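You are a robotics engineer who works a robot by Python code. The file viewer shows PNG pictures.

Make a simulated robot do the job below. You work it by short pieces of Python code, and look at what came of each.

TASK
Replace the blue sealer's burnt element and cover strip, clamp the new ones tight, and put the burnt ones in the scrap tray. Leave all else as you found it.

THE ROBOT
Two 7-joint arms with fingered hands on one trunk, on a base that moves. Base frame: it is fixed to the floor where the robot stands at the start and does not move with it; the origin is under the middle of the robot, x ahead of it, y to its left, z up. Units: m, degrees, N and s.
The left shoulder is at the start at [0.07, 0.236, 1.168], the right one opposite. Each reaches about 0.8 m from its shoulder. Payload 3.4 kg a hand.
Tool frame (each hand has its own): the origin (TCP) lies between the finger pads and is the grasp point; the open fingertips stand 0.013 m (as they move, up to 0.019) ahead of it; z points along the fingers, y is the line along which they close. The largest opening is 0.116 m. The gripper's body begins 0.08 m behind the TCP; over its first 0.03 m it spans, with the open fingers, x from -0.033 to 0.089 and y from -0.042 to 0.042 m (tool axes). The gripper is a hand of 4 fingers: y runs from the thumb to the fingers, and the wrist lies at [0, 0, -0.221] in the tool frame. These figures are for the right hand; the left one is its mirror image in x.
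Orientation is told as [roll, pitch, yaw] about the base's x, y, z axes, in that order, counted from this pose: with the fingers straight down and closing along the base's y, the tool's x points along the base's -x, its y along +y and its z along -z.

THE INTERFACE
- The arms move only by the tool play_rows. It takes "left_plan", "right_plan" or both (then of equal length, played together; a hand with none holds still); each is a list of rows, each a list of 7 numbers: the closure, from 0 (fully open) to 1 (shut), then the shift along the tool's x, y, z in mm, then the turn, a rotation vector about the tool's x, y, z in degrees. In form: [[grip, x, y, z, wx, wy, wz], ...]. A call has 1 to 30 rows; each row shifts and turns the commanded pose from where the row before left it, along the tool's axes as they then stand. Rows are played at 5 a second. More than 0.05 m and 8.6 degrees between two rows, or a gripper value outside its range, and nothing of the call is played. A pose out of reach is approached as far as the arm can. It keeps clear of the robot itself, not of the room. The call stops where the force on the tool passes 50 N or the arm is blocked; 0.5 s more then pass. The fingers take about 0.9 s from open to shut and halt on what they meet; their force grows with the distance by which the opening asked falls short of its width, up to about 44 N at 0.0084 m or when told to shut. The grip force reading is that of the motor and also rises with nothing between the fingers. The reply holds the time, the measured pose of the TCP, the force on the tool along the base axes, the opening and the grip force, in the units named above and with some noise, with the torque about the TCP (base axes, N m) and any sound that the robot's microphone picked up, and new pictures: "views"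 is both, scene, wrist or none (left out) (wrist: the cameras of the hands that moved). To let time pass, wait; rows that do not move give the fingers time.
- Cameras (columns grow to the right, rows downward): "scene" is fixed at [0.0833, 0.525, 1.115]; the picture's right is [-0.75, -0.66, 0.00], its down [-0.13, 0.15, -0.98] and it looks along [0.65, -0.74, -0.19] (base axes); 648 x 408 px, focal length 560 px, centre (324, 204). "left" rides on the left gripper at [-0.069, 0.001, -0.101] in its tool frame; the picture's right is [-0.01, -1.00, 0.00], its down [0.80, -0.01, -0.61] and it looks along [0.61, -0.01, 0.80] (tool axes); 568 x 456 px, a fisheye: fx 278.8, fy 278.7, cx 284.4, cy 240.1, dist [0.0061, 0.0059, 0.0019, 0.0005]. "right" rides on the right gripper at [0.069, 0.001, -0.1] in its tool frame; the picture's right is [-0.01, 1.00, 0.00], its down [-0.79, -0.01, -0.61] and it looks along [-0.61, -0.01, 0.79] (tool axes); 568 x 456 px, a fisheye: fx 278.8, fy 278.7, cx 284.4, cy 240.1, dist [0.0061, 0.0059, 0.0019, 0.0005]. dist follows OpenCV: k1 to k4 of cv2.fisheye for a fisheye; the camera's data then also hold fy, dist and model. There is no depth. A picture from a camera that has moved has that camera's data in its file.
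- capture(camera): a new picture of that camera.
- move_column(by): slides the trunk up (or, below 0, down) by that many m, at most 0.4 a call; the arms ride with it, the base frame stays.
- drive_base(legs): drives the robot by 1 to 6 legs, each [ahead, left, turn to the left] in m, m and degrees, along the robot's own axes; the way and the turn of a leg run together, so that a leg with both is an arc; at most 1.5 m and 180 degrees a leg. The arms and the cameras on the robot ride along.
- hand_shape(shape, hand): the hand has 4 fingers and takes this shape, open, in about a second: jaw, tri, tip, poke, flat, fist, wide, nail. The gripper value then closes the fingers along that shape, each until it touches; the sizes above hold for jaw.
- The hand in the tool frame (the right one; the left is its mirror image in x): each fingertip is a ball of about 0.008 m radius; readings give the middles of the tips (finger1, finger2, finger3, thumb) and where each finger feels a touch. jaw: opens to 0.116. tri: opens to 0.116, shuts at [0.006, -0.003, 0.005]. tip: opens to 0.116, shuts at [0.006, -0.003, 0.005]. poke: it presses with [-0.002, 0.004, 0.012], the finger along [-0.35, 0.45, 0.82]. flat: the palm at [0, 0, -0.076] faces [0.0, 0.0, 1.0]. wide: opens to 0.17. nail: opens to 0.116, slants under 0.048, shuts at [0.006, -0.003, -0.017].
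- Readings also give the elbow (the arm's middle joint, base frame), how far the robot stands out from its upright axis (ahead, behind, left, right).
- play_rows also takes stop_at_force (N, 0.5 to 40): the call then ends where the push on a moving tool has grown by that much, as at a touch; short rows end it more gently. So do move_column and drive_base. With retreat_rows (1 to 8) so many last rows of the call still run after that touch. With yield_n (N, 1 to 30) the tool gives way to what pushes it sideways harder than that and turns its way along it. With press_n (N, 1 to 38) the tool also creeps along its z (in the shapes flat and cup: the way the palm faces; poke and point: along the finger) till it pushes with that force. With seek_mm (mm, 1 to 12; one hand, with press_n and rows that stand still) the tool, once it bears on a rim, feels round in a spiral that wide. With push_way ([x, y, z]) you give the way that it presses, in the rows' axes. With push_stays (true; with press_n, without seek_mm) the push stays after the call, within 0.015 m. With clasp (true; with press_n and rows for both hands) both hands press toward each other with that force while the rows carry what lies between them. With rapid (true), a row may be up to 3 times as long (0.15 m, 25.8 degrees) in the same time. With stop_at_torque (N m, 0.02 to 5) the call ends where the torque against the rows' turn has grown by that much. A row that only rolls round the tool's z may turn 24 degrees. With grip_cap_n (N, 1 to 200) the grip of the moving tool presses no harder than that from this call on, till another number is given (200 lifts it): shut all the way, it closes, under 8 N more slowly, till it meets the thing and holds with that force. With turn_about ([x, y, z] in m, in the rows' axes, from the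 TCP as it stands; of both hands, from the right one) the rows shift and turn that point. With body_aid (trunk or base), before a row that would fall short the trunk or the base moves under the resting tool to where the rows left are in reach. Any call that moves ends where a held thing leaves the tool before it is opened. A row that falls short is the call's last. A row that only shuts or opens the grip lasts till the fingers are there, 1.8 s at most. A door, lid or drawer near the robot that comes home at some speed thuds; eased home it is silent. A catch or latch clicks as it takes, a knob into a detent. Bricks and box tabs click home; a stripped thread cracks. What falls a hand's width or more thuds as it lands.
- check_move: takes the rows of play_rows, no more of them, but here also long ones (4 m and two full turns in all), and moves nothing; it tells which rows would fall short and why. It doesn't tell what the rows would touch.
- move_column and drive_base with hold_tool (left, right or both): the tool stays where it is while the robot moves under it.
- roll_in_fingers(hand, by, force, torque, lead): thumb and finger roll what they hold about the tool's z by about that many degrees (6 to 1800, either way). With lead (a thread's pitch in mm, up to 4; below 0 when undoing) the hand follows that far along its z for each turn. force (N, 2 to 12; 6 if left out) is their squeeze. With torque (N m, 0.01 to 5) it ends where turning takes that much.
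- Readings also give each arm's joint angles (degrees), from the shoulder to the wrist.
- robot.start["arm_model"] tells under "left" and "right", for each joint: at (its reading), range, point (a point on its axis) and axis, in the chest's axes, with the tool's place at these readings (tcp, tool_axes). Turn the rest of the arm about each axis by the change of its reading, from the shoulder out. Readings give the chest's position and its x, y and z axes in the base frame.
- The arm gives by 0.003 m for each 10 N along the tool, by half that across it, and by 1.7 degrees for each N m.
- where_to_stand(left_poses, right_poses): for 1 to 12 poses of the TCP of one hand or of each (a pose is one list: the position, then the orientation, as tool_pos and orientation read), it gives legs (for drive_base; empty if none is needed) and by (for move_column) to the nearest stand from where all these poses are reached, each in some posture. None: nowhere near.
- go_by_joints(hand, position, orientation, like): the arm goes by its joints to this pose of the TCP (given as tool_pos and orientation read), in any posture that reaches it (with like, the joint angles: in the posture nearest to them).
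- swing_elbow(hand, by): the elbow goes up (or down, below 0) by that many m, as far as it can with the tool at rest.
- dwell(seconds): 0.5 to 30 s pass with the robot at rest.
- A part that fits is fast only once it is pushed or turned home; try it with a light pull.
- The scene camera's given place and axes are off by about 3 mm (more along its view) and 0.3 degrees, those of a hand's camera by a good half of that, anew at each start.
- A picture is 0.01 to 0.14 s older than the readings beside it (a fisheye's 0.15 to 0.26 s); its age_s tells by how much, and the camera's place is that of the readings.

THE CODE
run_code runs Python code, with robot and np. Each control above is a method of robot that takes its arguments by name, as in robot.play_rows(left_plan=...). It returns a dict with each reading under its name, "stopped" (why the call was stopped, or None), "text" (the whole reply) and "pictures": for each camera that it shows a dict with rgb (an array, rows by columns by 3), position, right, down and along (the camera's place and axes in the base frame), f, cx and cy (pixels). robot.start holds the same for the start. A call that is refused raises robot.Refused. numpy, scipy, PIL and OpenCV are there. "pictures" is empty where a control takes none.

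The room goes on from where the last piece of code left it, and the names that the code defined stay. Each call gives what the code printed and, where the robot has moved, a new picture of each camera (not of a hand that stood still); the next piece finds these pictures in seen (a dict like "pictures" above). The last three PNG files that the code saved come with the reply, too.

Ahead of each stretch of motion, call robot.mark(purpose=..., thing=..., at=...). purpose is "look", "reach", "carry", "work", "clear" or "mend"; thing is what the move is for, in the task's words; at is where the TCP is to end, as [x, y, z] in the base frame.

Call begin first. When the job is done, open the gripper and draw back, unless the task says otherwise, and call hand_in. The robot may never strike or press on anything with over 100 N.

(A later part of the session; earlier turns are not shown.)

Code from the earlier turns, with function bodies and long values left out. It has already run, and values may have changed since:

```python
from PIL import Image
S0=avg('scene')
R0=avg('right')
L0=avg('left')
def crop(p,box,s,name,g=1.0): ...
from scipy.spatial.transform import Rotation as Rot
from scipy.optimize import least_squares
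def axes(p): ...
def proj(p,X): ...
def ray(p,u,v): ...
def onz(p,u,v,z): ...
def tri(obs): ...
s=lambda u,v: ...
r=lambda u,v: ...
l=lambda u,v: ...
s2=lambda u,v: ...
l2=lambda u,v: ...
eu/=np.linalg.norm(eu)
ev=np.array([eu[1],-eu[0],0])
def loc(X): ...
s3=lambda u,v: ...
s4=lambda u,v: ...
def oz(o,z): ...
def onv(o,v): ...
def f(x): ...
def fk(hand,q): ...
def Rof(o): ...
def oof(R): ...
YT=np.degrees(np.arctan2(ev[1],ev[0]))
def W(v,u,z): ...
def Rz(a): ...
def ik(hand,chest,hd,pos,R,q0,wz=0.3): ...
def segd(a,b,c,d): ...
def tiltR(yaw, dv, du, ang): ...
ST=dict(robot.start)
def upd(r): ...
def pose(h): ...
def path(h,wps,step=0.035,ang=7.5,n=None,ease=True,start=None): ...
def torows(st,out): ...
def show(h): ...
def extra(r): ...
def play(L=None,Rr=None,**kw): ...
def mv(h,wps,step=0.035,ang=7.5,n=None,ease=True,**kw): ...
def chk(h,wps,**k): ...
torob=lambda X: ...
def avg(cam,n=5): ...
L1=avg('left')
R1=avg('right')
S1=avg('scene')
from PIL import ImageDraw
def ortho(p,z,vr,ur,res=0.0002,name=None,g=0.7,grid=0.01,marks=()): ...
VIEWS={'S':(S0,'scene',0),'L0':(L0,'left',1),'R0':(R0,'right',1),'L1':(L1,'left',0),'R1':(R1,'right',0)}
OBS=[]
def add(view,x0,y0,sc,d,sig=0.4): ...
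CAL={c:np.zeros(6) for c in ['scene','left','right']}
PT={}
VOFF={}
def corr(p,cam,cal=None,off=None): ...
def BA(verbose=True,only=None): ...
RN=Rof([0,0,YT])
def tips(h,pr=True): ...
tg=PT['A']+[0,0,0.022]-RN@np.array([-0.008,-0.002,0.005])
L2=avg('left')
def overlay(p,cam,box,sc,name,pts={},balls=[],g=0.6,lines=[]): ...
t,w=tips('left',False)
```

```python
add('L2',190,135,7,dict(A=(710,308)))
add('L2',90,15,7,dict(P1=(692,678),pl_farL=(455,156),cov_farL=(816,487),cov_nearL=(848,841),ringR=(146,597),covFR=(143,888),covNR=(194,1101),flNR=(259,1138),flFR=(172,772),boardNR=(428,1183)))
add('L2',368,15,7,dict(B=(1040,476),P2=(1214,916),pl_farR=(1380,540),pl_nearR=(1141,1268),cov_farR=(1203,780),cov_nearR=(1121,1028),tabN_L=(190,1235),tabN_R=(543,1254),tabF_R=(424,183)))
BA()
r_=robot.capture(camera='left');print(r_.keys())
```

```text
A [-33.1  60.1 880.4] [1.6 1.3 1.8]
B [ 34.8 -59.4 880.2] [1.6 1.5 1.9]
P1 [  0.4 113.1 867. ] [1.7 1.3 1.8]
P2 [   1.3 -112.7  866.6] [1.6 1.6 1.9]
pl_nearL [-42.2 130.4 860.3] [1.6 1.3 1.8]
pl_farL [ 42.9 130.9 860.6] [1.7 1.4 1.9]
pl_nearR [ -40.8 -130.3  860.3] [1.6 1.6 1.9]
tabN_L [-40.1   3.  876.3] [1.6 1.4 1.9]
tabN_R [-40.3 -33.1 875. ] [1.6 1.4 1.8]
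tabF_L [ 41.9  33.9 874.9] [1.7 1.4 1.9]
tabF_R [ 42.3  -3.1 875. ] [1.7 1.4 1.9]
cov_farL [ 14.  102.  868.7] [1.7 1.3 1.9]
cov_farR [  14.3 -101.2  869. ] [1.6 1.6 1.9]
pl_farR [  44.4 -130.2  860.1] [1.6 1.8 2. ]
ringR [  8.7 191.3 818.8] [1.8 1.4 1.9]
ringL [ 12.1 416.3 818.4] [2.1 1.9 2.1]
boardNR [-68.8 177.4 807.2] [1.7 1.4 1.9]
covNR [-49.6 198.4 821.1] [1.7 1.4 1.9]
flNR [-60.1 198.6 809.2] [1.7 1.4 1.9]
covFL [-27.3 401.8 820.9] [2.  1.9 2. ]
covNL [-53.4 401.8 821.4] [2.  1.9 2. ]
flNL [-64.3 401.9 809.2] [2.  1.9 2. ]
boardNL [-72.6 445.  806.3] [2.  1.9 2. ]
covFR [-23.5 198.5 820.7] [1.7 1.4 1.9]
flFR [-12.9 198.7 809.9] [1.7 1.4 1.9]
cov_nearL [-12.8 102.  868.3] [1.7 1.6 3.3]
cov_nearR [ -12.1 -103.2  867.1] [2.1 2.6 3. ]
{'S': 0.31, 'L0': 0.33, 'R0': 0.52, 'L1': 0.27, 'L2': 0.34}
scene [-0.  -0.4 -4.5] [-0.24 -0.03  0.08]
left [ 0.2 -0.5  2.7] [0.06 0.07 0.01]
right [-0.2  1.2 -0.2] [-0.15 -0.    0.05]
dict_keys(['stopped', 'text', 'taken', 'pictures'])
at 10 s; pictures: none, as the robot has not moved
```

```python
PIN=np.array([-0.01865,0.001,0.005])
nutA=W(-.0335,.060,.8765)
tg=nutA-RN@PIN
robot.mark(purpose='reach',thing="the sealer's near thumb nut",at=tg.tolist())
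p,R=pose('left')
mv('left',[(tg+[0,0,0.014],RN,0.73),(tg,RN,0.75)],step=0.012)
tips('left');
```

```text
left loc [-0.0541  0.0592  0.8786] ori [0.1, 0.2, -20.2] F [0.2, 0.4, 0.2] T [-0.01, -0.01, 0.02] gap 0.027 gf 0.1 elb [-0.12  0.35  1.15] q [80.8, 71.8, -96.6, 138.2, -103.4, 82.1, -7.8]
  > left joints allow a turn about the tool's z of: [160.0, -180.0]
tips tool [[-18.9, 22.6, 4.9], [19.3, 21.7, 4.2], [18.6, -21.8, 5.4], [-19.4, -23.5, 5.0]] 
 loc [[-35.1, 81.6, 873.7], [-73.3, 81.0, 874.5], [-72.9, 37.5, 873.2], [-34.9, 35.5, 873.5]]
at 11 s; pictures: scene, left
```

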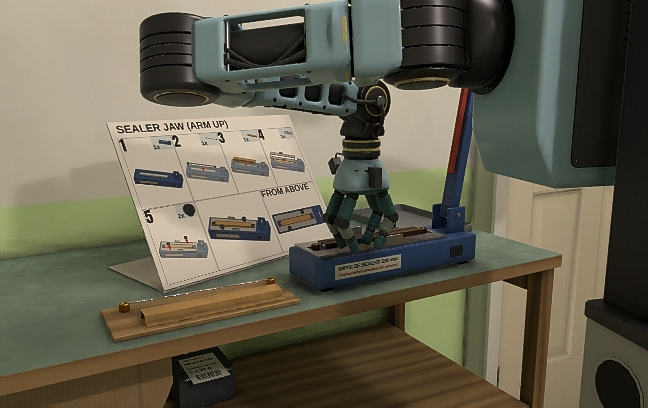

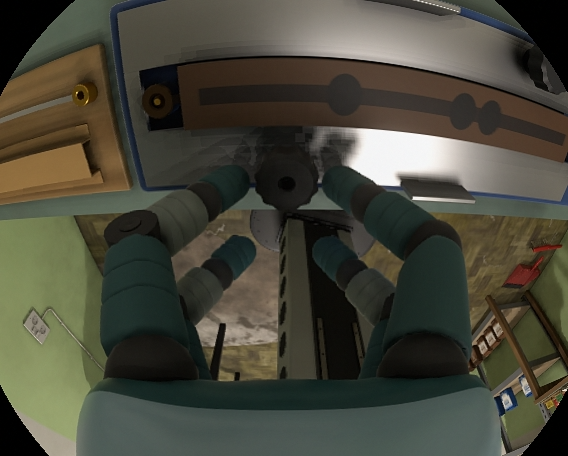

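```python
MOUNT={}
for h in ['left','right']:
    p=np.array(robot.start[h+'_tool_pos']);R=Rof(robot.start[h+'_orientation']);c=robot.start['pictures'][h]
    MOUNT[h]=(R.T@(c['position']-p),R.T@axes(c).T);print(h,MOUNT[h])
def campose(c,h):
    R=axes(c).T@MOUNT[h][1].T;return c['position']-R@MOUNT[h][0],R
for c in [L1,L2,seen['left']]+[robot.capture(camera='left')['pictures']['left'] for i in range(4)]:
    p,R=campose(c,'left');print(loc(p),oof(R).round(2))
print(robot.capture(camera='left')['text'])
print(open('now.json').read()[:600])
```

```text
left (array([-0.069 ,  0.0014, -0.1011]), array([[-0.0084,  0.7955,  0.6059],
       [-1.    , -0.0059, -0.0061],
       [-0.0013, -0.6059,  0.7955]]))
right (array([ 0.0685,  0.0007, -0.0997]), array([[-0.0116, -0.7941, -0.6076],
       [ 0.9999, -0.0099, -0.0061],
       [-0.0012, -0.6076,  0.7942]]))
[-0.0375  0.0711  0.9706] [  0.13  -0.16 -18.7 ]
[-0.0416  0.0629  0.9096] [  0.22   0.13 -19.61]
[-0.0549  0.0587  0.8791] [  0.19   0.27 -20.01]
[-0.0549  0.0587  0.8791] [  0.19   0.27 -20.01]
[-0.0549  0.0587  0.8791] [  0.19   0.27 -20.01]
[-0.0549  0.0587  0.8791] [  0.19   0.27 -20.01]
[-0.0549  0.0587  0.8791] [  0.19   0.27 -20.01]
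taken
{"scene": "pics/054_scene", "right": "pics/054_right", "left": "pics/054_left"}
at 11 s; pictures: none, as the robot has not moved
```

```python
MOUNT['left']=(MOUNT['left'][0]+np.array([0.0004,0.0003,0.0001]),MOUNT['left'][1])
def cpose(h):
    return campose(robot.capture(camera=h)['pictures'][h],h)
def pose(h): return cpose(h)
def show(h):
    p,R=pose(h)
    print(h,'loc',(1000*loc(p)).round(1),'rd',(1000*loc(ST[h+'_tool_pos'])).round(1),'ori',oof(R).round(2),'F',ST[h+'_contact_force'],'T',ST[h+'_ft_torque'],'gap',ST[h+'_finger_gap'],'gf',ST[h+'_grasp_force'],'elb',loc(ST[h+'_elbow']).round(2),'q',ST[h+'_joint angles'])
L3=avg('left');VIEWS['L3']=(L3,'left',0)
tg=W(-.0333,.060,.8765)-RN@PIN
robot.mark(purpose='work',thing="undo the sealer's near thumb nut",at=tg.tolist())
mv('left',[(tg,RN,0.79)],n=2)
r_=upd(robot.roll_in_fingers(hand='left',by=-180,force=8,lead=-0.8));print(r_['text']);show('left');tips('left');
```

```text
left loc [-52.3  59.2 880.8] rd [-50.9  59.1 880.6] ori [ -0.05   0.14 -19.56] F [-1.5, 1.1, -0.3] T [0.05, 0.07, 0.02] gap 0.0235 gf 4.1 elb [-0.13  0.35  1.15] q [80.9, 72.0, -96.2, 138.0, -103.2, 82.0, -7.7]
  > left_touch: [[-0.0191, 0.0119, 0.0031], -, -, [-0.0182, -0.014, 0.0045]]
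  > left joints allow a turn about the tool's z of: [160.0, -180.0]
clock: 33.5
left_tool_pos: [0.6136, -0.1665, 0.8826]
left_orientation: [-0.6, 1.1, 65.0]
left_contact_force: [-0.3, 0.1, 1.8]
left_mean force: [1.47, -0.27, 0.41]
left_ft_torque: [0.02, -0.01, -0.01]
left_finger_gap: 0.0003
left_grasp_force: 6.4
left_shape: tip
left_fingertips: [[-0.019, 0.0052, 0.0052], [0.0192, 0.0071, 0.0065], [0.0194, -0.0058, 0.0056], [-0.0177, -0.0087, 0.0048]]
left_joint angles: [68.5, 73.3, -82.9, 138.3, -104.6, 84.3, 75.1]
left_elbow: [0.6356, 0.1398, 1.1341]
right_tool_pos: [0.4125, -0.4384, 0.9784]
right_orientation: [0.3, 0.2, 71.3]
right_contact_force: [-1.6, -1.0, -0.2]
right_mean force: [0.13, -0.12, 0.09]
right_ft_torque: [0.0, 0.01, 0.0]
right_finger_gap: 0.1157
right_grasp_force: 0.1
right_shape: jaw
right_fingertips: [[0.0186, 0.0664, 0.0054], [-0.0192, 0.0657, 0.005], [-0.0189, -0.0662, 0.0052], [0.0184, -0.0653, 0.0051]]
right_joint angles: [78.6, 44.9, -72.8, 134.9, -89.3, 102.3, 72.7]
right_elbow: [0.2147, -0.6628, 1.1348]
trunk travel left (down, up): [-0.678, 0.262]
robot x, y, heading: [0.2191, -0.1663, -34.6]
stands out: [0.397, 0.263, 0.553, 0.477]
chest position: [0.2193, -0.1654, 1.1711]
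chest axes: [[0.8209, -0.5711, -0.0018], [0.5711, 0.8209, -0.0005], [0.0018, -0.0006, 1.0]]
fingers rolled: -114.0
strokes: 3
stopped: the grip shut on nothing
left loc [-48.8  60.8 883.6] rd [-48.7  61.1 882.6] ori [-0.48  1.26 64.98] F [-0.3, 0.1, 1.8] T [0.02, -0.01, -0.01] gap 0.0003 gf 6.4 elb [-0.13  0.36  1.13] q [68.5, 73.3, -82.9, 138.3, -104.6, 84.3, 75.1]
tips tool [[-19.0, 5.2, 5.2], [19.2, 7.1, 6.5], [19.4, -5.8, 5.6], [-17.7, -8.7, 4.8]] 
 loc [[-52.2, 80.1, 878.0], [-57.6, 42.2, 877.5], [-44.8, 40.8, 878.5], [-38.5, 77.5, 878.5]]
at 33 s; pictures: scene, left
```

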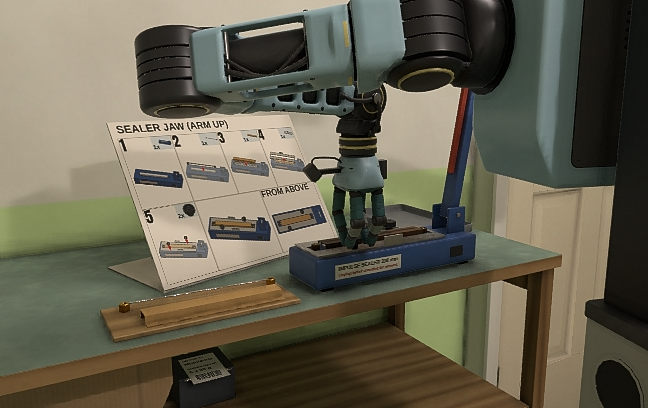

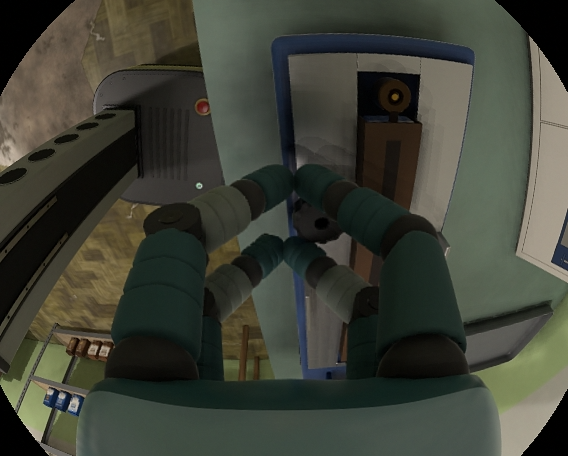

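```python
L4=avg('left');S4=avg('scene')
t,w=tips('left',False)
overlay(L4,'left',(255,20,485,260),5,'a.png',PT,w)
a=crop(S4,(275,200,485,300),6,'b.png',0.7);b=crop(S1,(275,200,485,300),6,'c.png',0.7)
Image.fromarray(np.vstack([np.array(a),np.array(b)])).save('b.png')
overlay(L3,'left',(130,40,400,240),5,'c.png',PT)
```

```text
at 33 s; pictures: a.png, b.png, c.png
```

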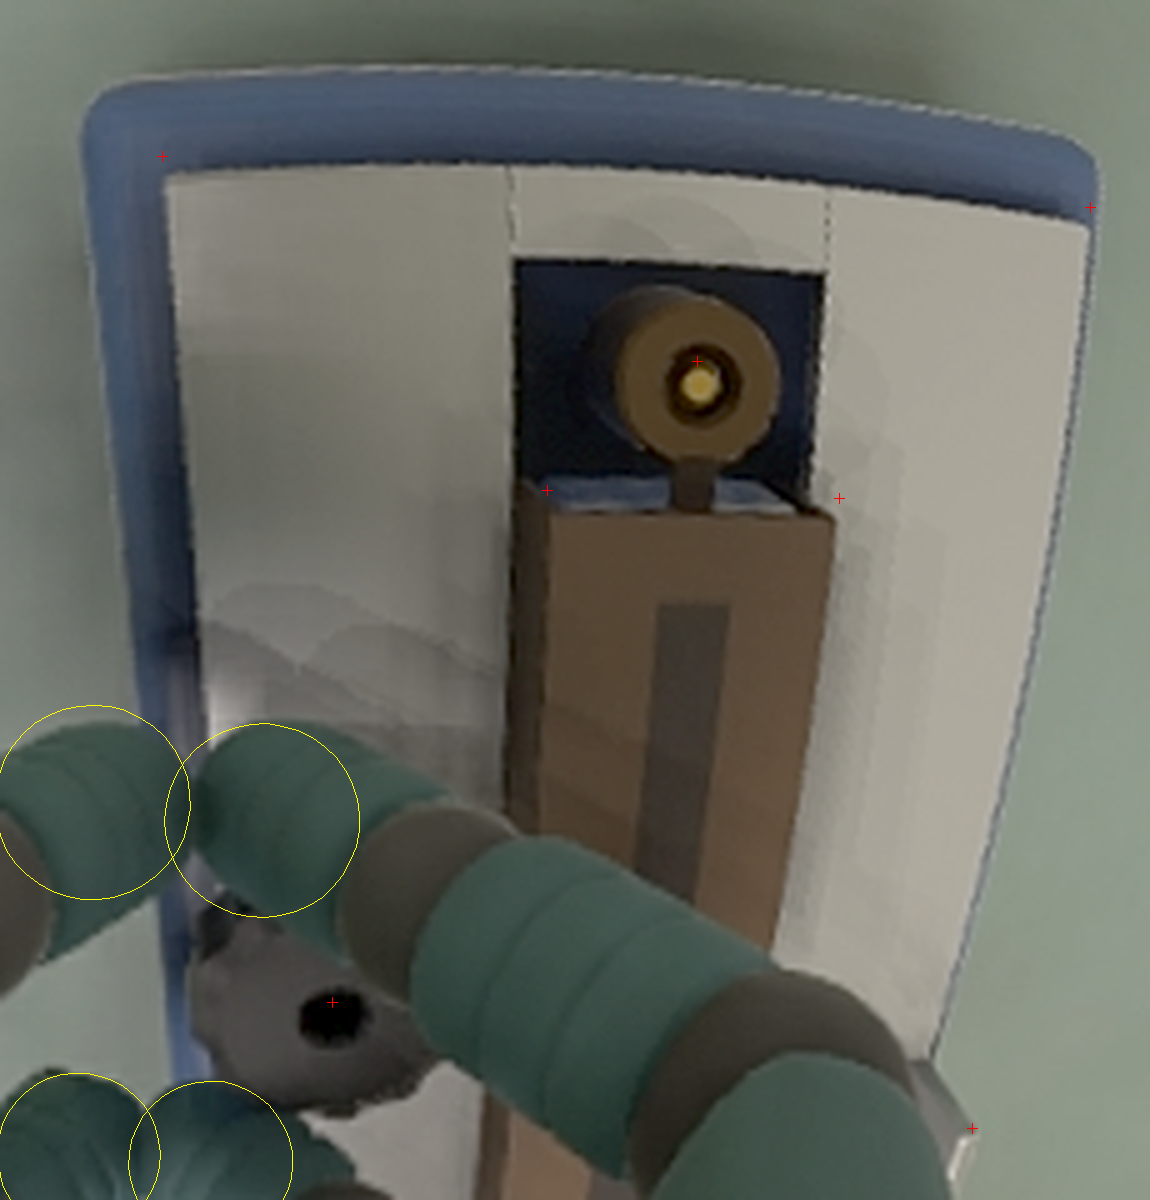

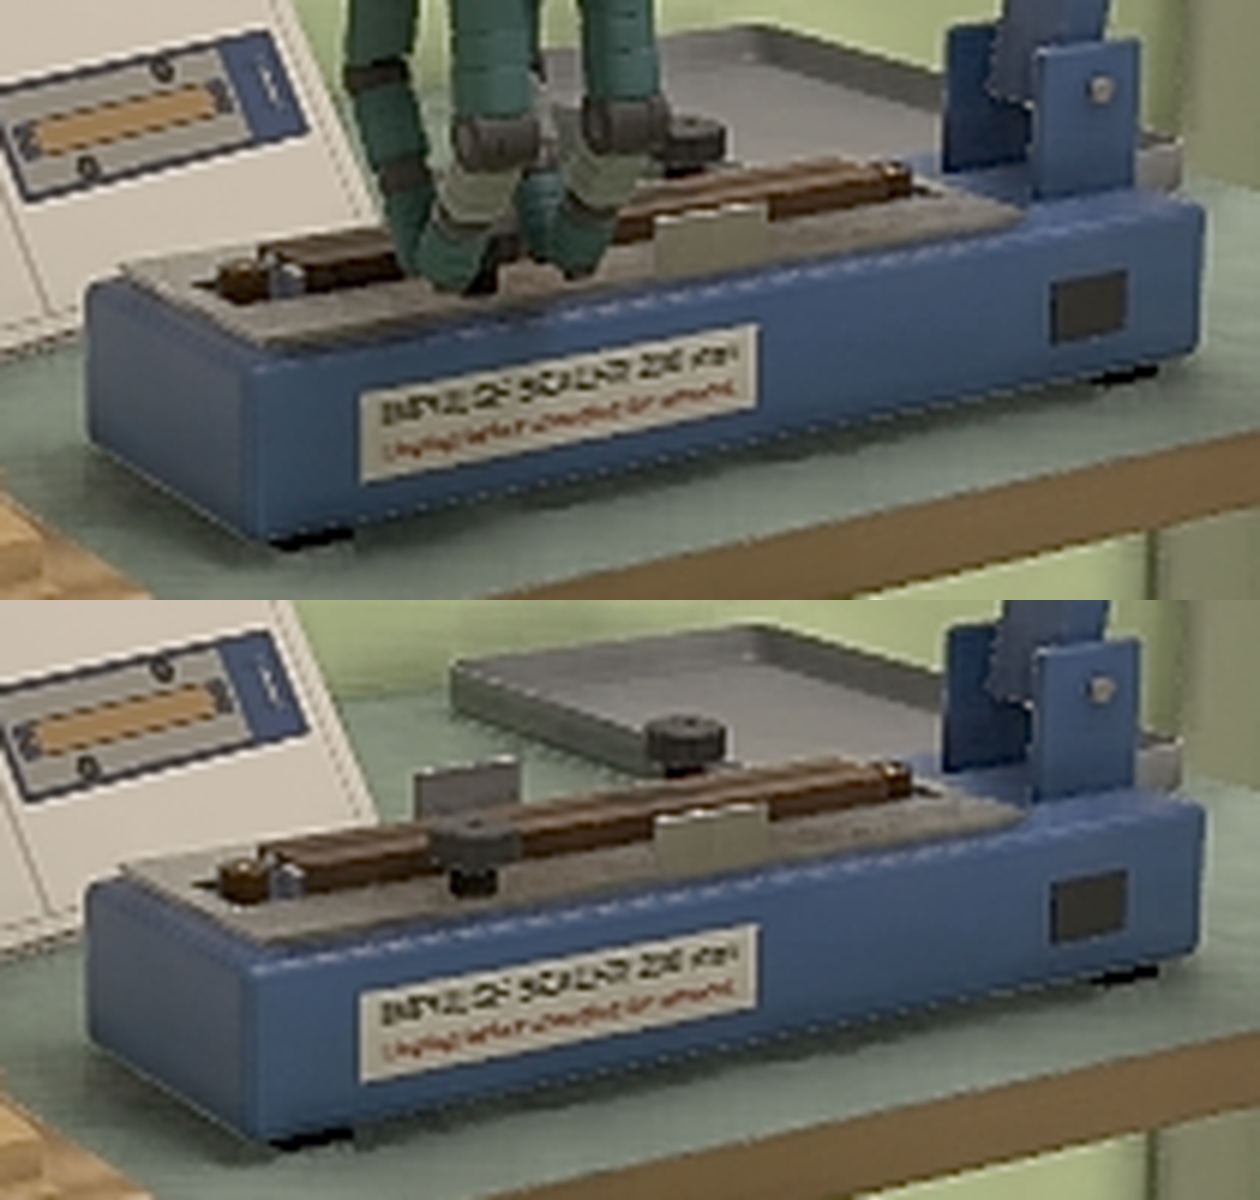

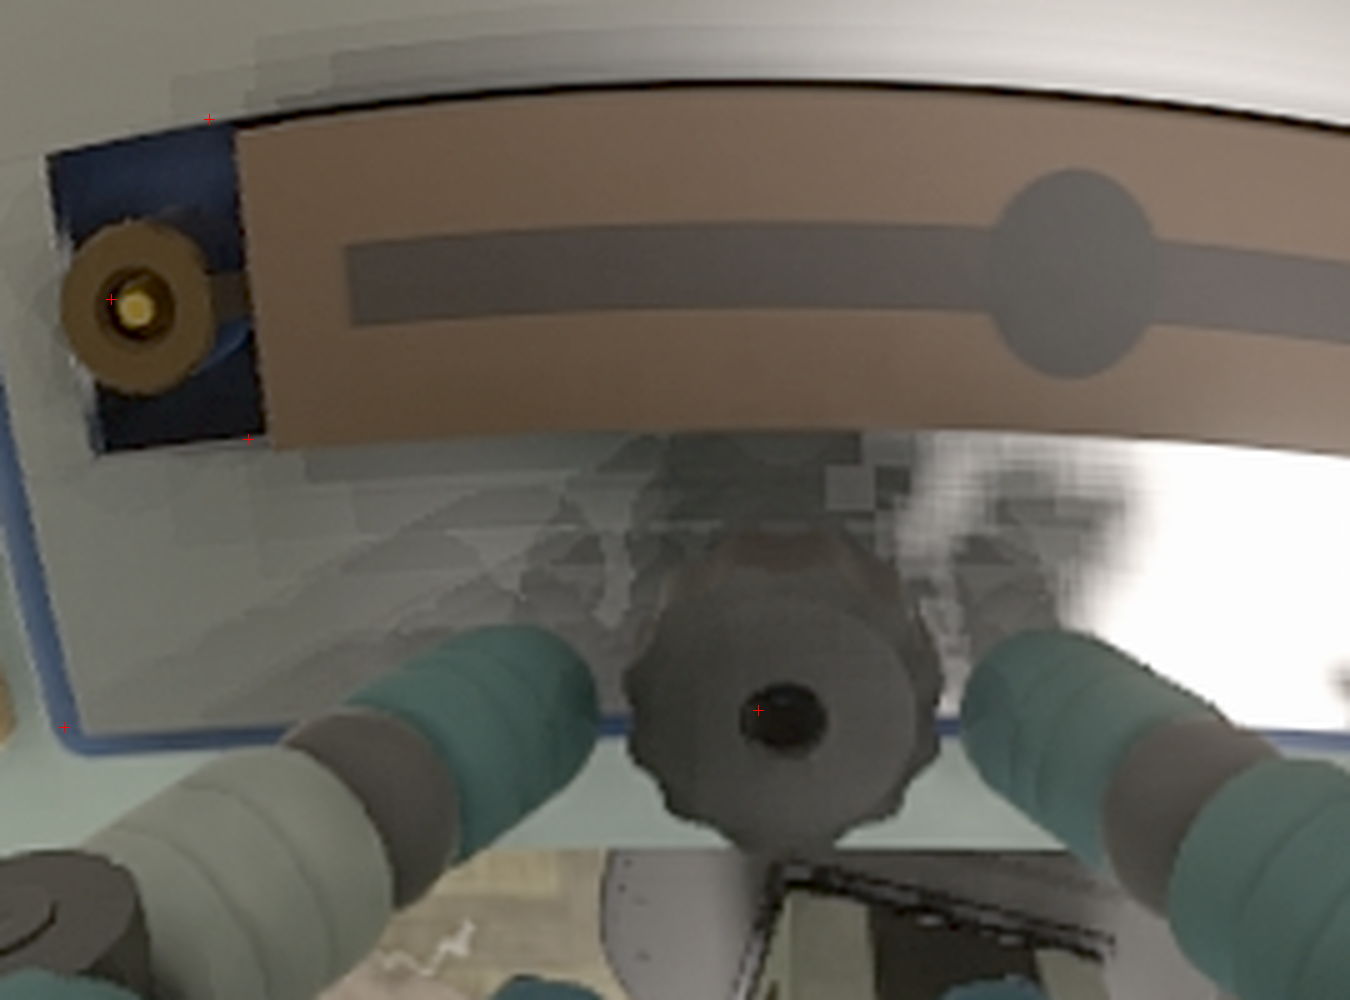

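```python
VIEWS['L4']=(L4,'left',0)
add('L3',130,40,5,dict(A=(784,718),P1=(135,308),cov_farL=(235,131),cov_nearL=(271,451),pl_nearL=(82,733),winNL=(97,454),winFL=(48,157)))
add('L4',255,20,5,dict(P1=(700,384),pl_nearL=(166,177),pl_farL=(1088,228),cov_nearL=(552,514),cov_farL=(835,516),winNL=(514,259),winFL=(826,273)))
add('L2',90,15,7,dict(winNL=(627,845),winFL=(584,494)))
add('L1',190,25,7,dict(winNL=(188,658),winFL=(170,400)))
import inspect
VS=np.array([.0007]*3+[.0025]*3)
def BA(verbose=True,only=None):
    from collections import Counter
    cnt=Counter(o[1] for o in OBS);names=[k for k in cnt if cnt[k]>1];ob=[o for o in OBS if o[1] in names]
    for k in names:
        if k not in PT: PT[k]=tri([(VIEWS[o[0]][0],o[2],o[3]) for o in ob if o[1]==k])[0]
    vs=[v for v in VIEWS if any(o[0]==v for o in ob)];cams=list(CAL)
    idx={v:([names.index(o[1]) for o in ob if o[0]==v],np.array([o[2:5] for o in ob if o[0]==v])) for v in vs}
    x0=np.r_[np.concatenate([CAL[c] for c in cams]),np.concatenate([VOFF.get(v,np.zeros(6)) for v in vs]),np.concatenate([PT[k] for k in names])]
    def f(x,det=False):
        cal=x[:18].reshape(3,6);vo=x[18:18+6*len(vs)].reshape(-1,6);P_=x[18+6*len(vs):].reshape(-1,3);res=[];D={}
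        for i,v in enumerate(vs):
            p,cam,old=VIEWS[v];q=corr(p,cam,cal[cams.index(cam)],vo[i]);ii,m=idx[v]
            e=proj(q,P_[ii])-m[:,:2];D[v]=e;res.append((e/m[:,2:3]).ravel())
            res.append(vo[i]/(np.array([.0001]*6) if cam=='scene' else VS*1.6 if old else VS))
        for i,c in enumerate(cams): res.append(cal[i]/(np.array([.003,.003,.005]+[.005]*3)*(1 if c=='scene' else .55)))
        return D if det else np.concatenate(res)
    s_=least_squares(f,x0,loss='soft_l1',f_scale=2,x_scale=1e-3);x=s_.x
    for i,c in enumerate(cams): CAL[c]=x[6*i:6*i+6]
    for i,v in enumerate(vs): VOFF[v]=x[18+6*i:24+6*i]
    cov=np.linalg.inv(s_.jac.T@s_.jac);sd=np.sqrt(np.diag(cov))[18+6*len(vs):].reshape(-1,3)
    for i,k in enumerate(names):
        PT[k]=x[18+6*len(vs):].reshape(-1,3)[i]
        if verbose and (only is None or k in only): print(k,(1000*loc(PT[k])).round(1),(1000*sd[i]).round(1))
    for v,e in f(x,True).items(): print(v,round(float(np.sqrt((e**2).mean())),2),(1000*np.array([VOFF[v][:3]@ev,VOFF[v][:3]@eu,VOFF[v][2]])).round(1),np.degrees(VOFF[v][3:]).round(2))
    for c in cams: print(c,(CAL[c][:3]*1000).round(1),np.degrees(CAL[c][3:]).round(2))
BA()
rows=[[0.75,0,0,0,0,0,24]]*9
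for kw in [dict(),dict(turn_about=[-0.0187,0,0.005])]:
    try: print(robot.check_move(left_plan=rows,**kw)['text'])
    except Exception as e: print('ERR',e)
```

```text
A [-32.6  59.2 881. ] [0.7 0.7 1.8]
B [ 35.2 -60.2 881. ] [0.8 1.  2. ]
P1 [  0.9 112.2 867.9] [0.7 0.7 1.8]
P2 [   1.6 -113.5  867.5] [0.9 1.1 2. ]
pl_nearL [-41.8 129.6 861.1] [0.7 0.7 1.8]
pl_farL [ 43.3 129.9 861.2] [0.8 0.7 1.9]
pl_nearR [ -40.5 -131.2  861.3] [0.9 1.1 2. ]
tabN_L [-39.6   2.2 877.1] [0.8 0.9 1.9]
tabN_R [-39.9 -33.9 875.8] [0.8 0.8 1.9]
tabF_L [ 42.4  33.  875.6] [0.8 0.8 2. ]
tabF_R [ 42.7  -3.9 875.8] [0.8 0.8 2. ]
cov_farL [ 14.3 101.2 869. ] [0.7 0.7 1.8]
cov_farR [  14.7 -102.   870. ] [0.9 1.1 2. ]
pl_farR [  44.7 -130.9  861.2] [0.9 1.4 2.1]
ringR [  9.2 190.5 819.3] [0.9 0.8 1.9]
ringL [ 12.8 415.4 818.6] [1.3 1.5 2.1]
boardNR [-68.4 176.5 807.7] [0.8 0.8 1.9]
covNR [-49.1 197.5 821.5] [0.8 0.9 1.9]
flNR [-59.6 197.8 809.6] [0.8 0.9 1.9]
covFL [-26.6 401.  821.1] [1.2 1.5 2.1]
covNL [-52.7 401.  821.6] [1.2 1.5 2. ]
flNL [-63.7 401.1 809.5] [1.2 1.5 2.1]
boardNL [-71.9 444.3 806.5] [1.3 1.6 2.1]
covFR [-23.1 197.6 821.1] [0.8 0.9 1.9]
flFR [-12.5 197.8 810.3] [0.9 0.9 2. ]
cov_nearL [-12.3 101.  869.7] [0.7 0.7 1.8]
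cov_nearR [ -11.7 -103.9  868.2] [1.6 2.3 3. ]
winNL [-13.4 121.7 860.9] [0.7 0.7 1.9]
winFL [ 15.1 121.9 861.2] [0.8 0.7 1.9]
S 0.31 [-0.  0.  0.] [0. 0. 0.]
L0 0.32 [ 0.   0.1 -0.1] [0.01 0.16 0.1 ]
R0 0.49 [ 0.4 -0.2  0.3] [-0.03 -0.23 -0.05]
L1 0.28 [ 0.3 -0.9 -0.7] [-0.06  0.05 -0.02]
L2 0.33 [-0.9 -0.3  0.2] [-0.08 -0.03  0.  ]
L3 0.27 [0.6 0.9 0.5] [ 0.05 -0.06 -0.04]
L4 0.17 [-0.   0.1 -0.1] [ 0.   -0.    0.02]
scene [ 0.1 -0.6 -4.3] [-0.2  -0.01  0.03]
left [ 0.4 -0.7  1.4] [0.01 0.06 0.04]
right [-0.6  0.9 -0.2] [-0.1  -0.02  0.01]
every row is in reach
left fingertips at the last pose, as now bent (base frame): [[0.599, -0.181, 0.878], [0.633, -0.164, 0.877], [0.627, -0.153, 0.877], [0.593, -0.168, 0.878]]
every row is in reach
left fingertips at the last pose, as now bent (base frame): [[0.623, -0.155, 0.877], [0.657, -0.138, 0.876], [0.651, -0.127, 0.877], [0.617, -0.142, 0.877]]
at 33 s; pictures: scene
```

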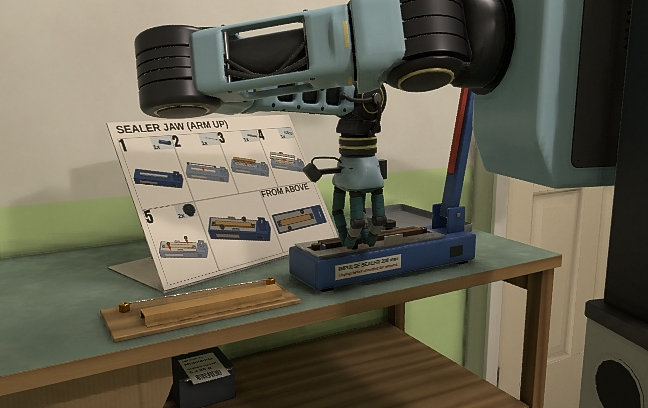

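```python
PIN=np.array([-0.019,0.0,0.005])
def RT(yaw,t=5.): return Rof([0,0,yaw])@Rot.from_euler('y',t,degrees=True).as_matrix()
def at(P,yaw,g,t=5.): R=RT(yaw,t);return (np.array(P)-R@PIN,R,g)
def prof(N,a=0.5,b=0.4):
    w=np.ones(N);w[0]=a;w[-1]=b;return np.cumsum(w)/w.sum()
def pinch(h='left'):
    p,R=pose(h);return p+R@PIN
def report():
    p,R=pose('left');P=p+R@PIN;F=np.array(ST['left_contact_force']);T=np.array(ST['left_ft_torque'])+np.cross(p-P,F)
    print('pinch',(1000*loc(P)).round(1),'F(v,u,z)',np.array([F@ev,F@eu,F[2]]).round(1),'Tz about pinch %.3f'%T[2],'clock',ST['clock'])
nutA=W(-.0327,.0592,.877)
robot.mark(purpose='mend',thing="pinch the near thumb nut anew",at=at(nutA,-170,0)[0].tolist())
p,R=pose('left');P0=p+R@PIN
out=[(p+[0,0,.007],R,1.0),(p+[0,0,.017],R,0.95)]
for a in prof(12,0.7,0.6):
    b=min(1,a*2.5)
    out.append(at((1-b)*(P0+[0,0,.019])+b*(nutA+[0,0,.019])-np.array([0,0,0.007])*max(0,(a-.7)/.3),65-235*a,0.95-0.25*b,5*b))
out+=[at(nutA+[0,0,.005],-170,.70),at(nutA+[0,0,.001],-170,.70),at(nutA,-170,.70)]
rows=torows((p,R),out)
print(robot.check_move(left_plan=rows)['text'])
play(L=rows,rapid=True);report()
```

```text
every row is in reach
left fingertips at the last pose, as now bent (base frame): [[0.629, -0.179, 0.876], [0.667, -0.174, 0.878], [0.665, -0.161, 0.879], [0.628, -0.165, 0.876]]
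left loc [-16.6  69.4 883.1] rd [-15.8  67.8 881.8] ori [   0.      5.14 -169.85] F [-0.3, 0.9, 0.1] T [-0.03, 0.04, 0.0] gap 0.0349 gf 0.0 elb [-0.12  0.35  1.14] q [73.3, 70.4, -86.8, 134.3, -107.7, 86.8, -160.5]
  > left joints allow a turn about the tool's z of: [10.0, -330.0]
pinch [-32.6  60.1 876.5] F(v,u,z) [-0.6  0.7  0.1] Tz about pinch 0.017 clock 37.2
at 37 s; pictures: scene, left
```

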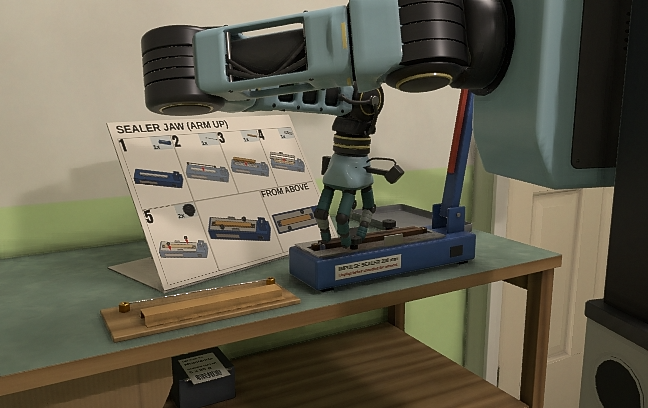

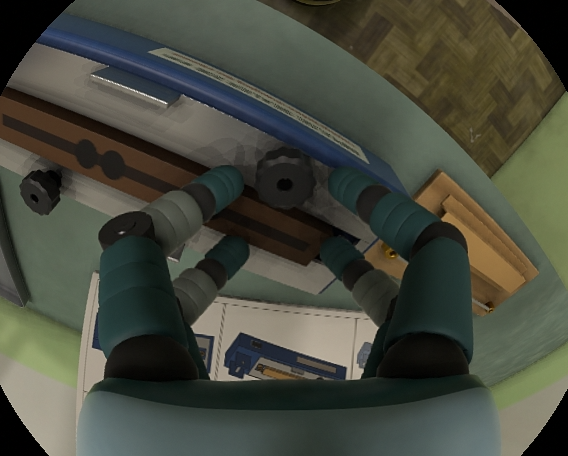

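```python
L5=avg('left');t,w=tips('left')
overlay(L5,'left',(190,130,390,280),7,'a.png',{'A':PT['A'],'pin':pinch(),'pintop':pinch()+[0,0,0.0045]},w)
overlay(L5,'left',(0,50,200,230),6,'b.png',PT)
```

```text
tips tool [[-19.2, 24.9, 5.1], [18.8, 25.0, 5.2], [19.6, -24.9, 4.0], [-18.7, -24.6, 5.4]] 
 loc [[-20.3, 38.5, 876.3], [12.5, 57.3, 879.6], [-11.8, 100.9, 880.9], [-44.6, 81.6, 876.1]]
at 37 s; pictures: a.png, b.png
```

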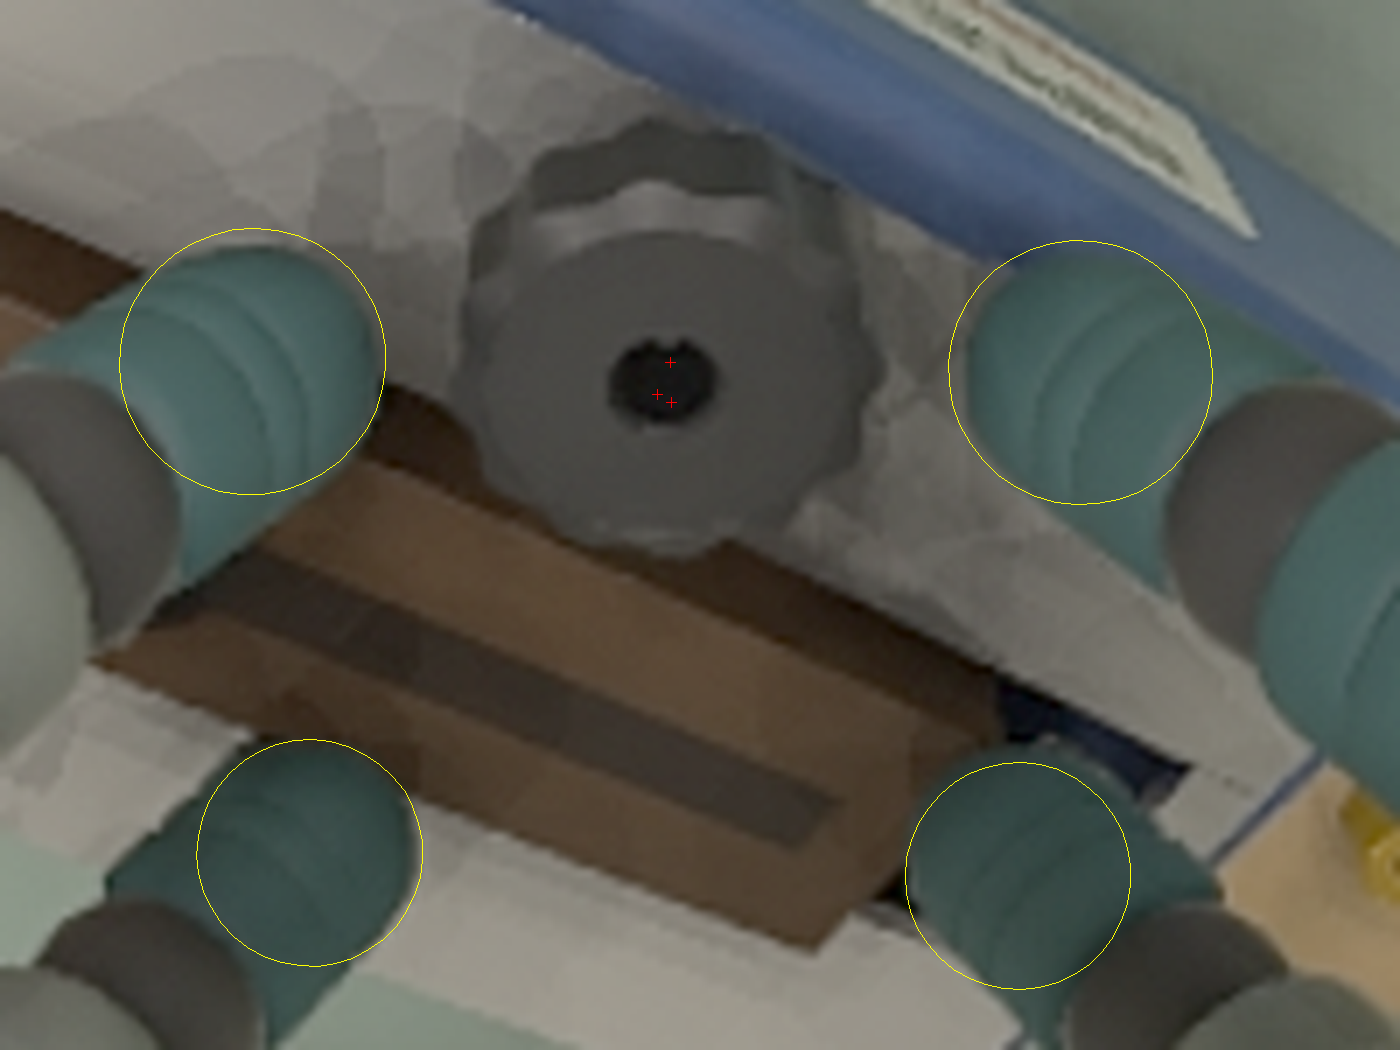

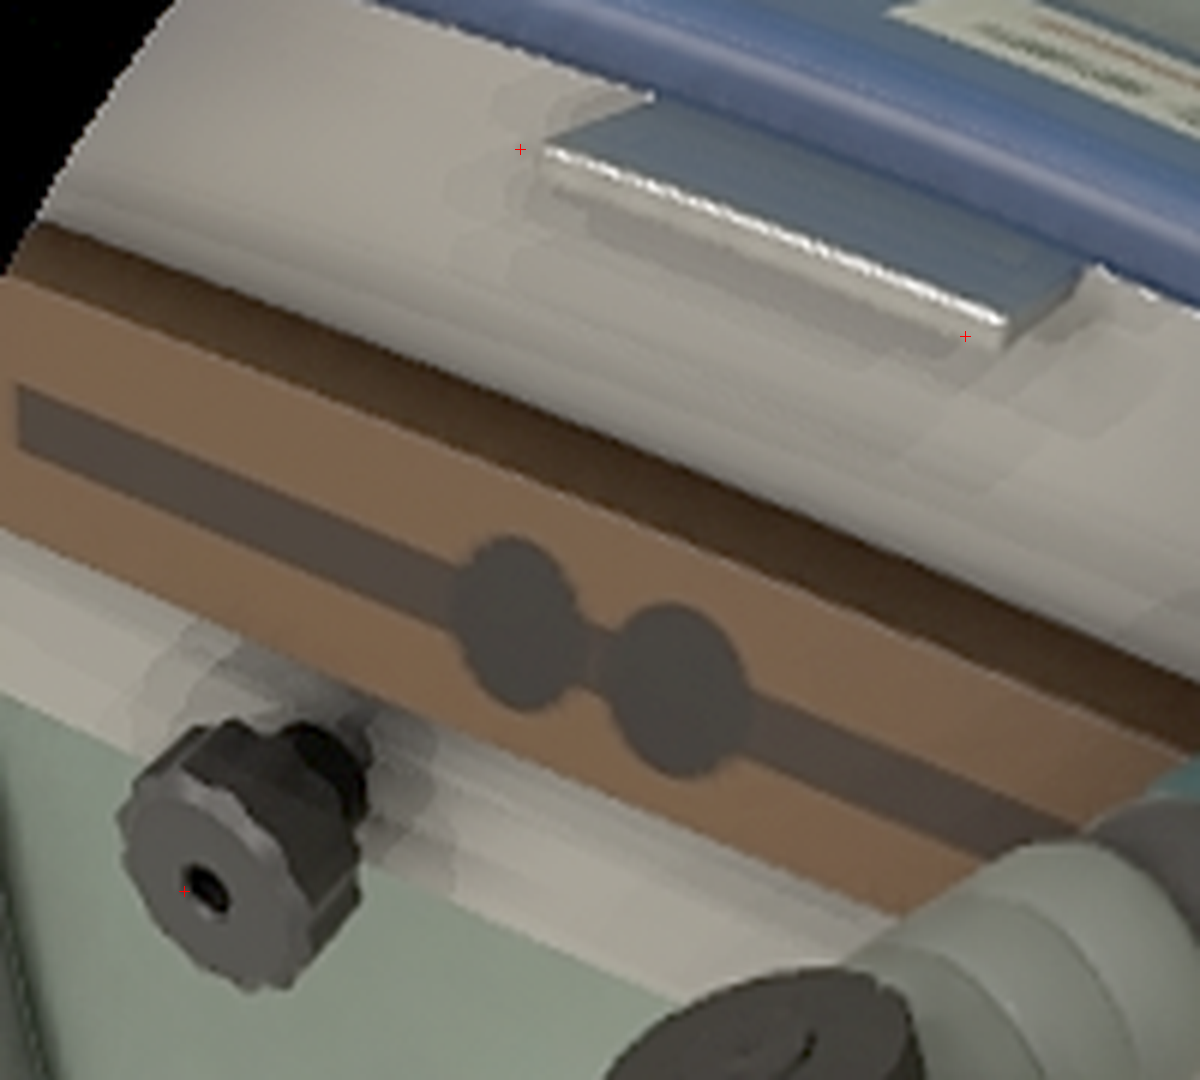

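```python
VIEWS['L5']=(L5,'left',0)
add('L5',0,50,6,dict(B=(207,889),tabN_R=(545,158),tabN_L=(1002,333)));add('L5',190,130,7,dict(cov_farL=(815,950)))
robot.mark(purpose='work',thing="undo the sealer's near thumb nut",at=at(nutA,-50,0)[0].tolist())
st=pose('left')
out=[at(nutA,-170,.84),at(nutA,-170,.84)]+[at(nutA+[0,0,.0003*a],-170+120*a,.84) for a in prof(9,0.4,0.5)]
play(L=torows(st,out),rapid=True);report()
```

```text
left loc [-49.3  68.4 883.5] rd [-47.9  67.3 884.7] ori [  0.07   5.08 -50.03] F [0.5, 0.0, 1.3] T [-0.01, 0.0, -0.03] gap 0.0186 gf 1.4 elb [-0.12  0.35  1.13] q [68.6, 70.2, -82.1, 133.9, -100.1, 89.4, -41.8]
  > left_touch: [[-0.0186, 0.0125, 0.0052], -, -, [-0.0194, -0.0125, 0.0047]]
  > left joints allow a turn about the tool's z of: [130.0, -210.0]
pinch [-33.3  59.1 876.8] F(v,u,z) [0.5 0.2 1.3] Tz about pinch -0.037 clock 40.0
at 40 s; pictures: scene, left
```

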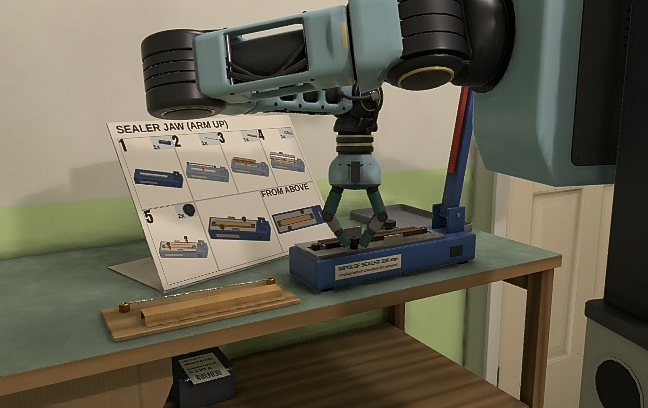

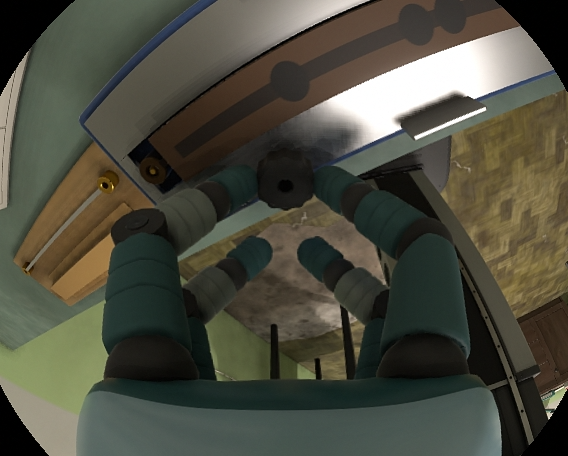

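```python
L6=avg('left');t,w=tips('left')
overlay(L6,'left',(190,130,390,280),7,'a.png',{'A':PT['A'],'pin':pinch(),'pintop':pinch()+[0,0,0.0045]},w,g=0.5)
```

```text
tips tool [[-19.3, 18.9, 5.6], [18.4, 14.8, 4.8], [19.1, -15.2, 4.8], [-18.4, -17.9, 5.2]] 
 loc [[-23.6, 75.3, 876.2], [-58.0, 90.6, 880.3], [-73.8, 65.1, 880.3], [-42.9, 43.9, 876.6]]
at 40 s; pictures: a.png
```

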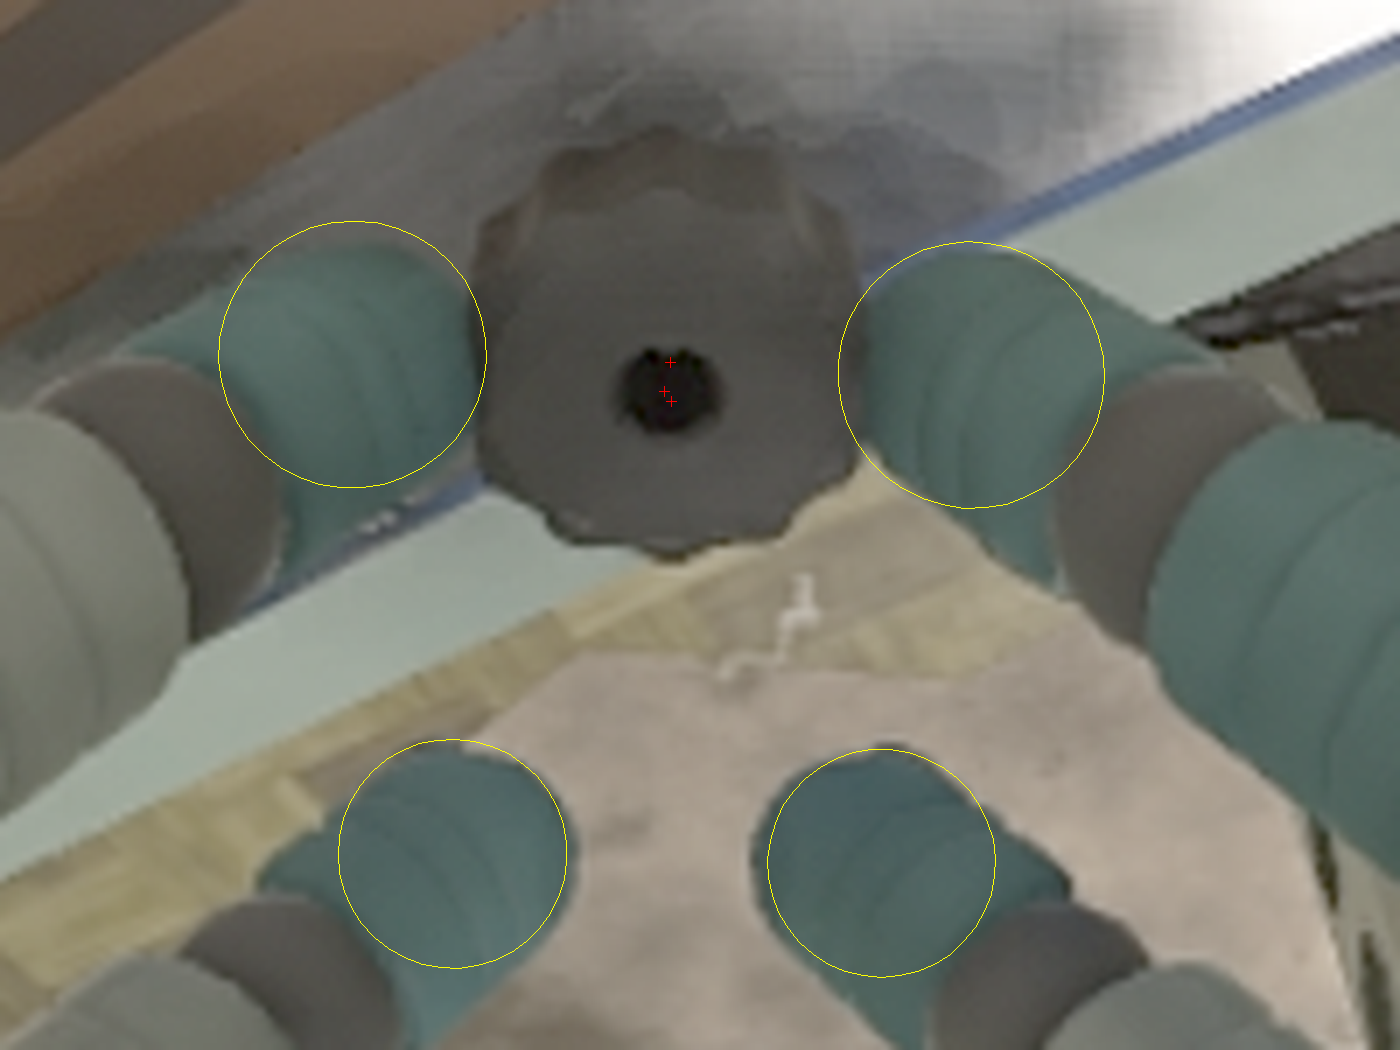

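```python
robot.mark(purpose='work',thing="undo the sealer's near thumb nut",at=at(nutA,152,0)[0].tolist())
st=pose('left')
out=[at(nutA+[0,0,.0003],-50,1.0)]+[at(nutA+[0,0,.0003+.002*a],-50+202*a,1.0) for a in prof(11,0.4,0.5)]
play(L=torows(st,out),rapid=True,grip_cap_n=20);report();tips('left')
L7=avg('left');t,w=tips('left',False)
overlay(L7,'left',(190,130,390,280),7,'a.png',{'A':PT['A'],'pin':pinch(),'pintop':pinch()+[0,0,0.0045]},w,g=0.5)
```

```text
left loc [-13.5  59.1 886.1] rd [-14.9  57.9 885.3] ori [  0.2    5.18 152.03] F [-1.8, 2.0, -3.2] T [-0.02, -0.06, -0.04] gap 0.0169 gf 20.7 elb [-0.13  0.35  1.12] q [62.3, 70.4, -75.2, 134.5, -109.3, 86.4, 160.1]
  > left_touch: [[-0.0187, 0.0131, 0.0051], -, -, [-0.0189, -0.0119, 0.0041]]
  > left joints allow a turn about the tool's z of: [330.0, -10.0]
pinch [-31.7  61.7 879.4] F(v,u,z) [-2.4  1.3 -3.2] Tz about pinch -0.023 clock 43.2
tips tool [[-19.0, 16.5, 5.0], [18.4, 5.3, 0.0], [18.6, -5.4, 0.2], [-18.4, -15.6, 3.4]] 
 loc [[-34.1, 45.3, 879.4], [3.9, 51.2, 887.8], [5.7, 61.8, 887.5], [-29.1, 77.1, 881.0]]
at 43 s; pictures: scene, left, a.png
```

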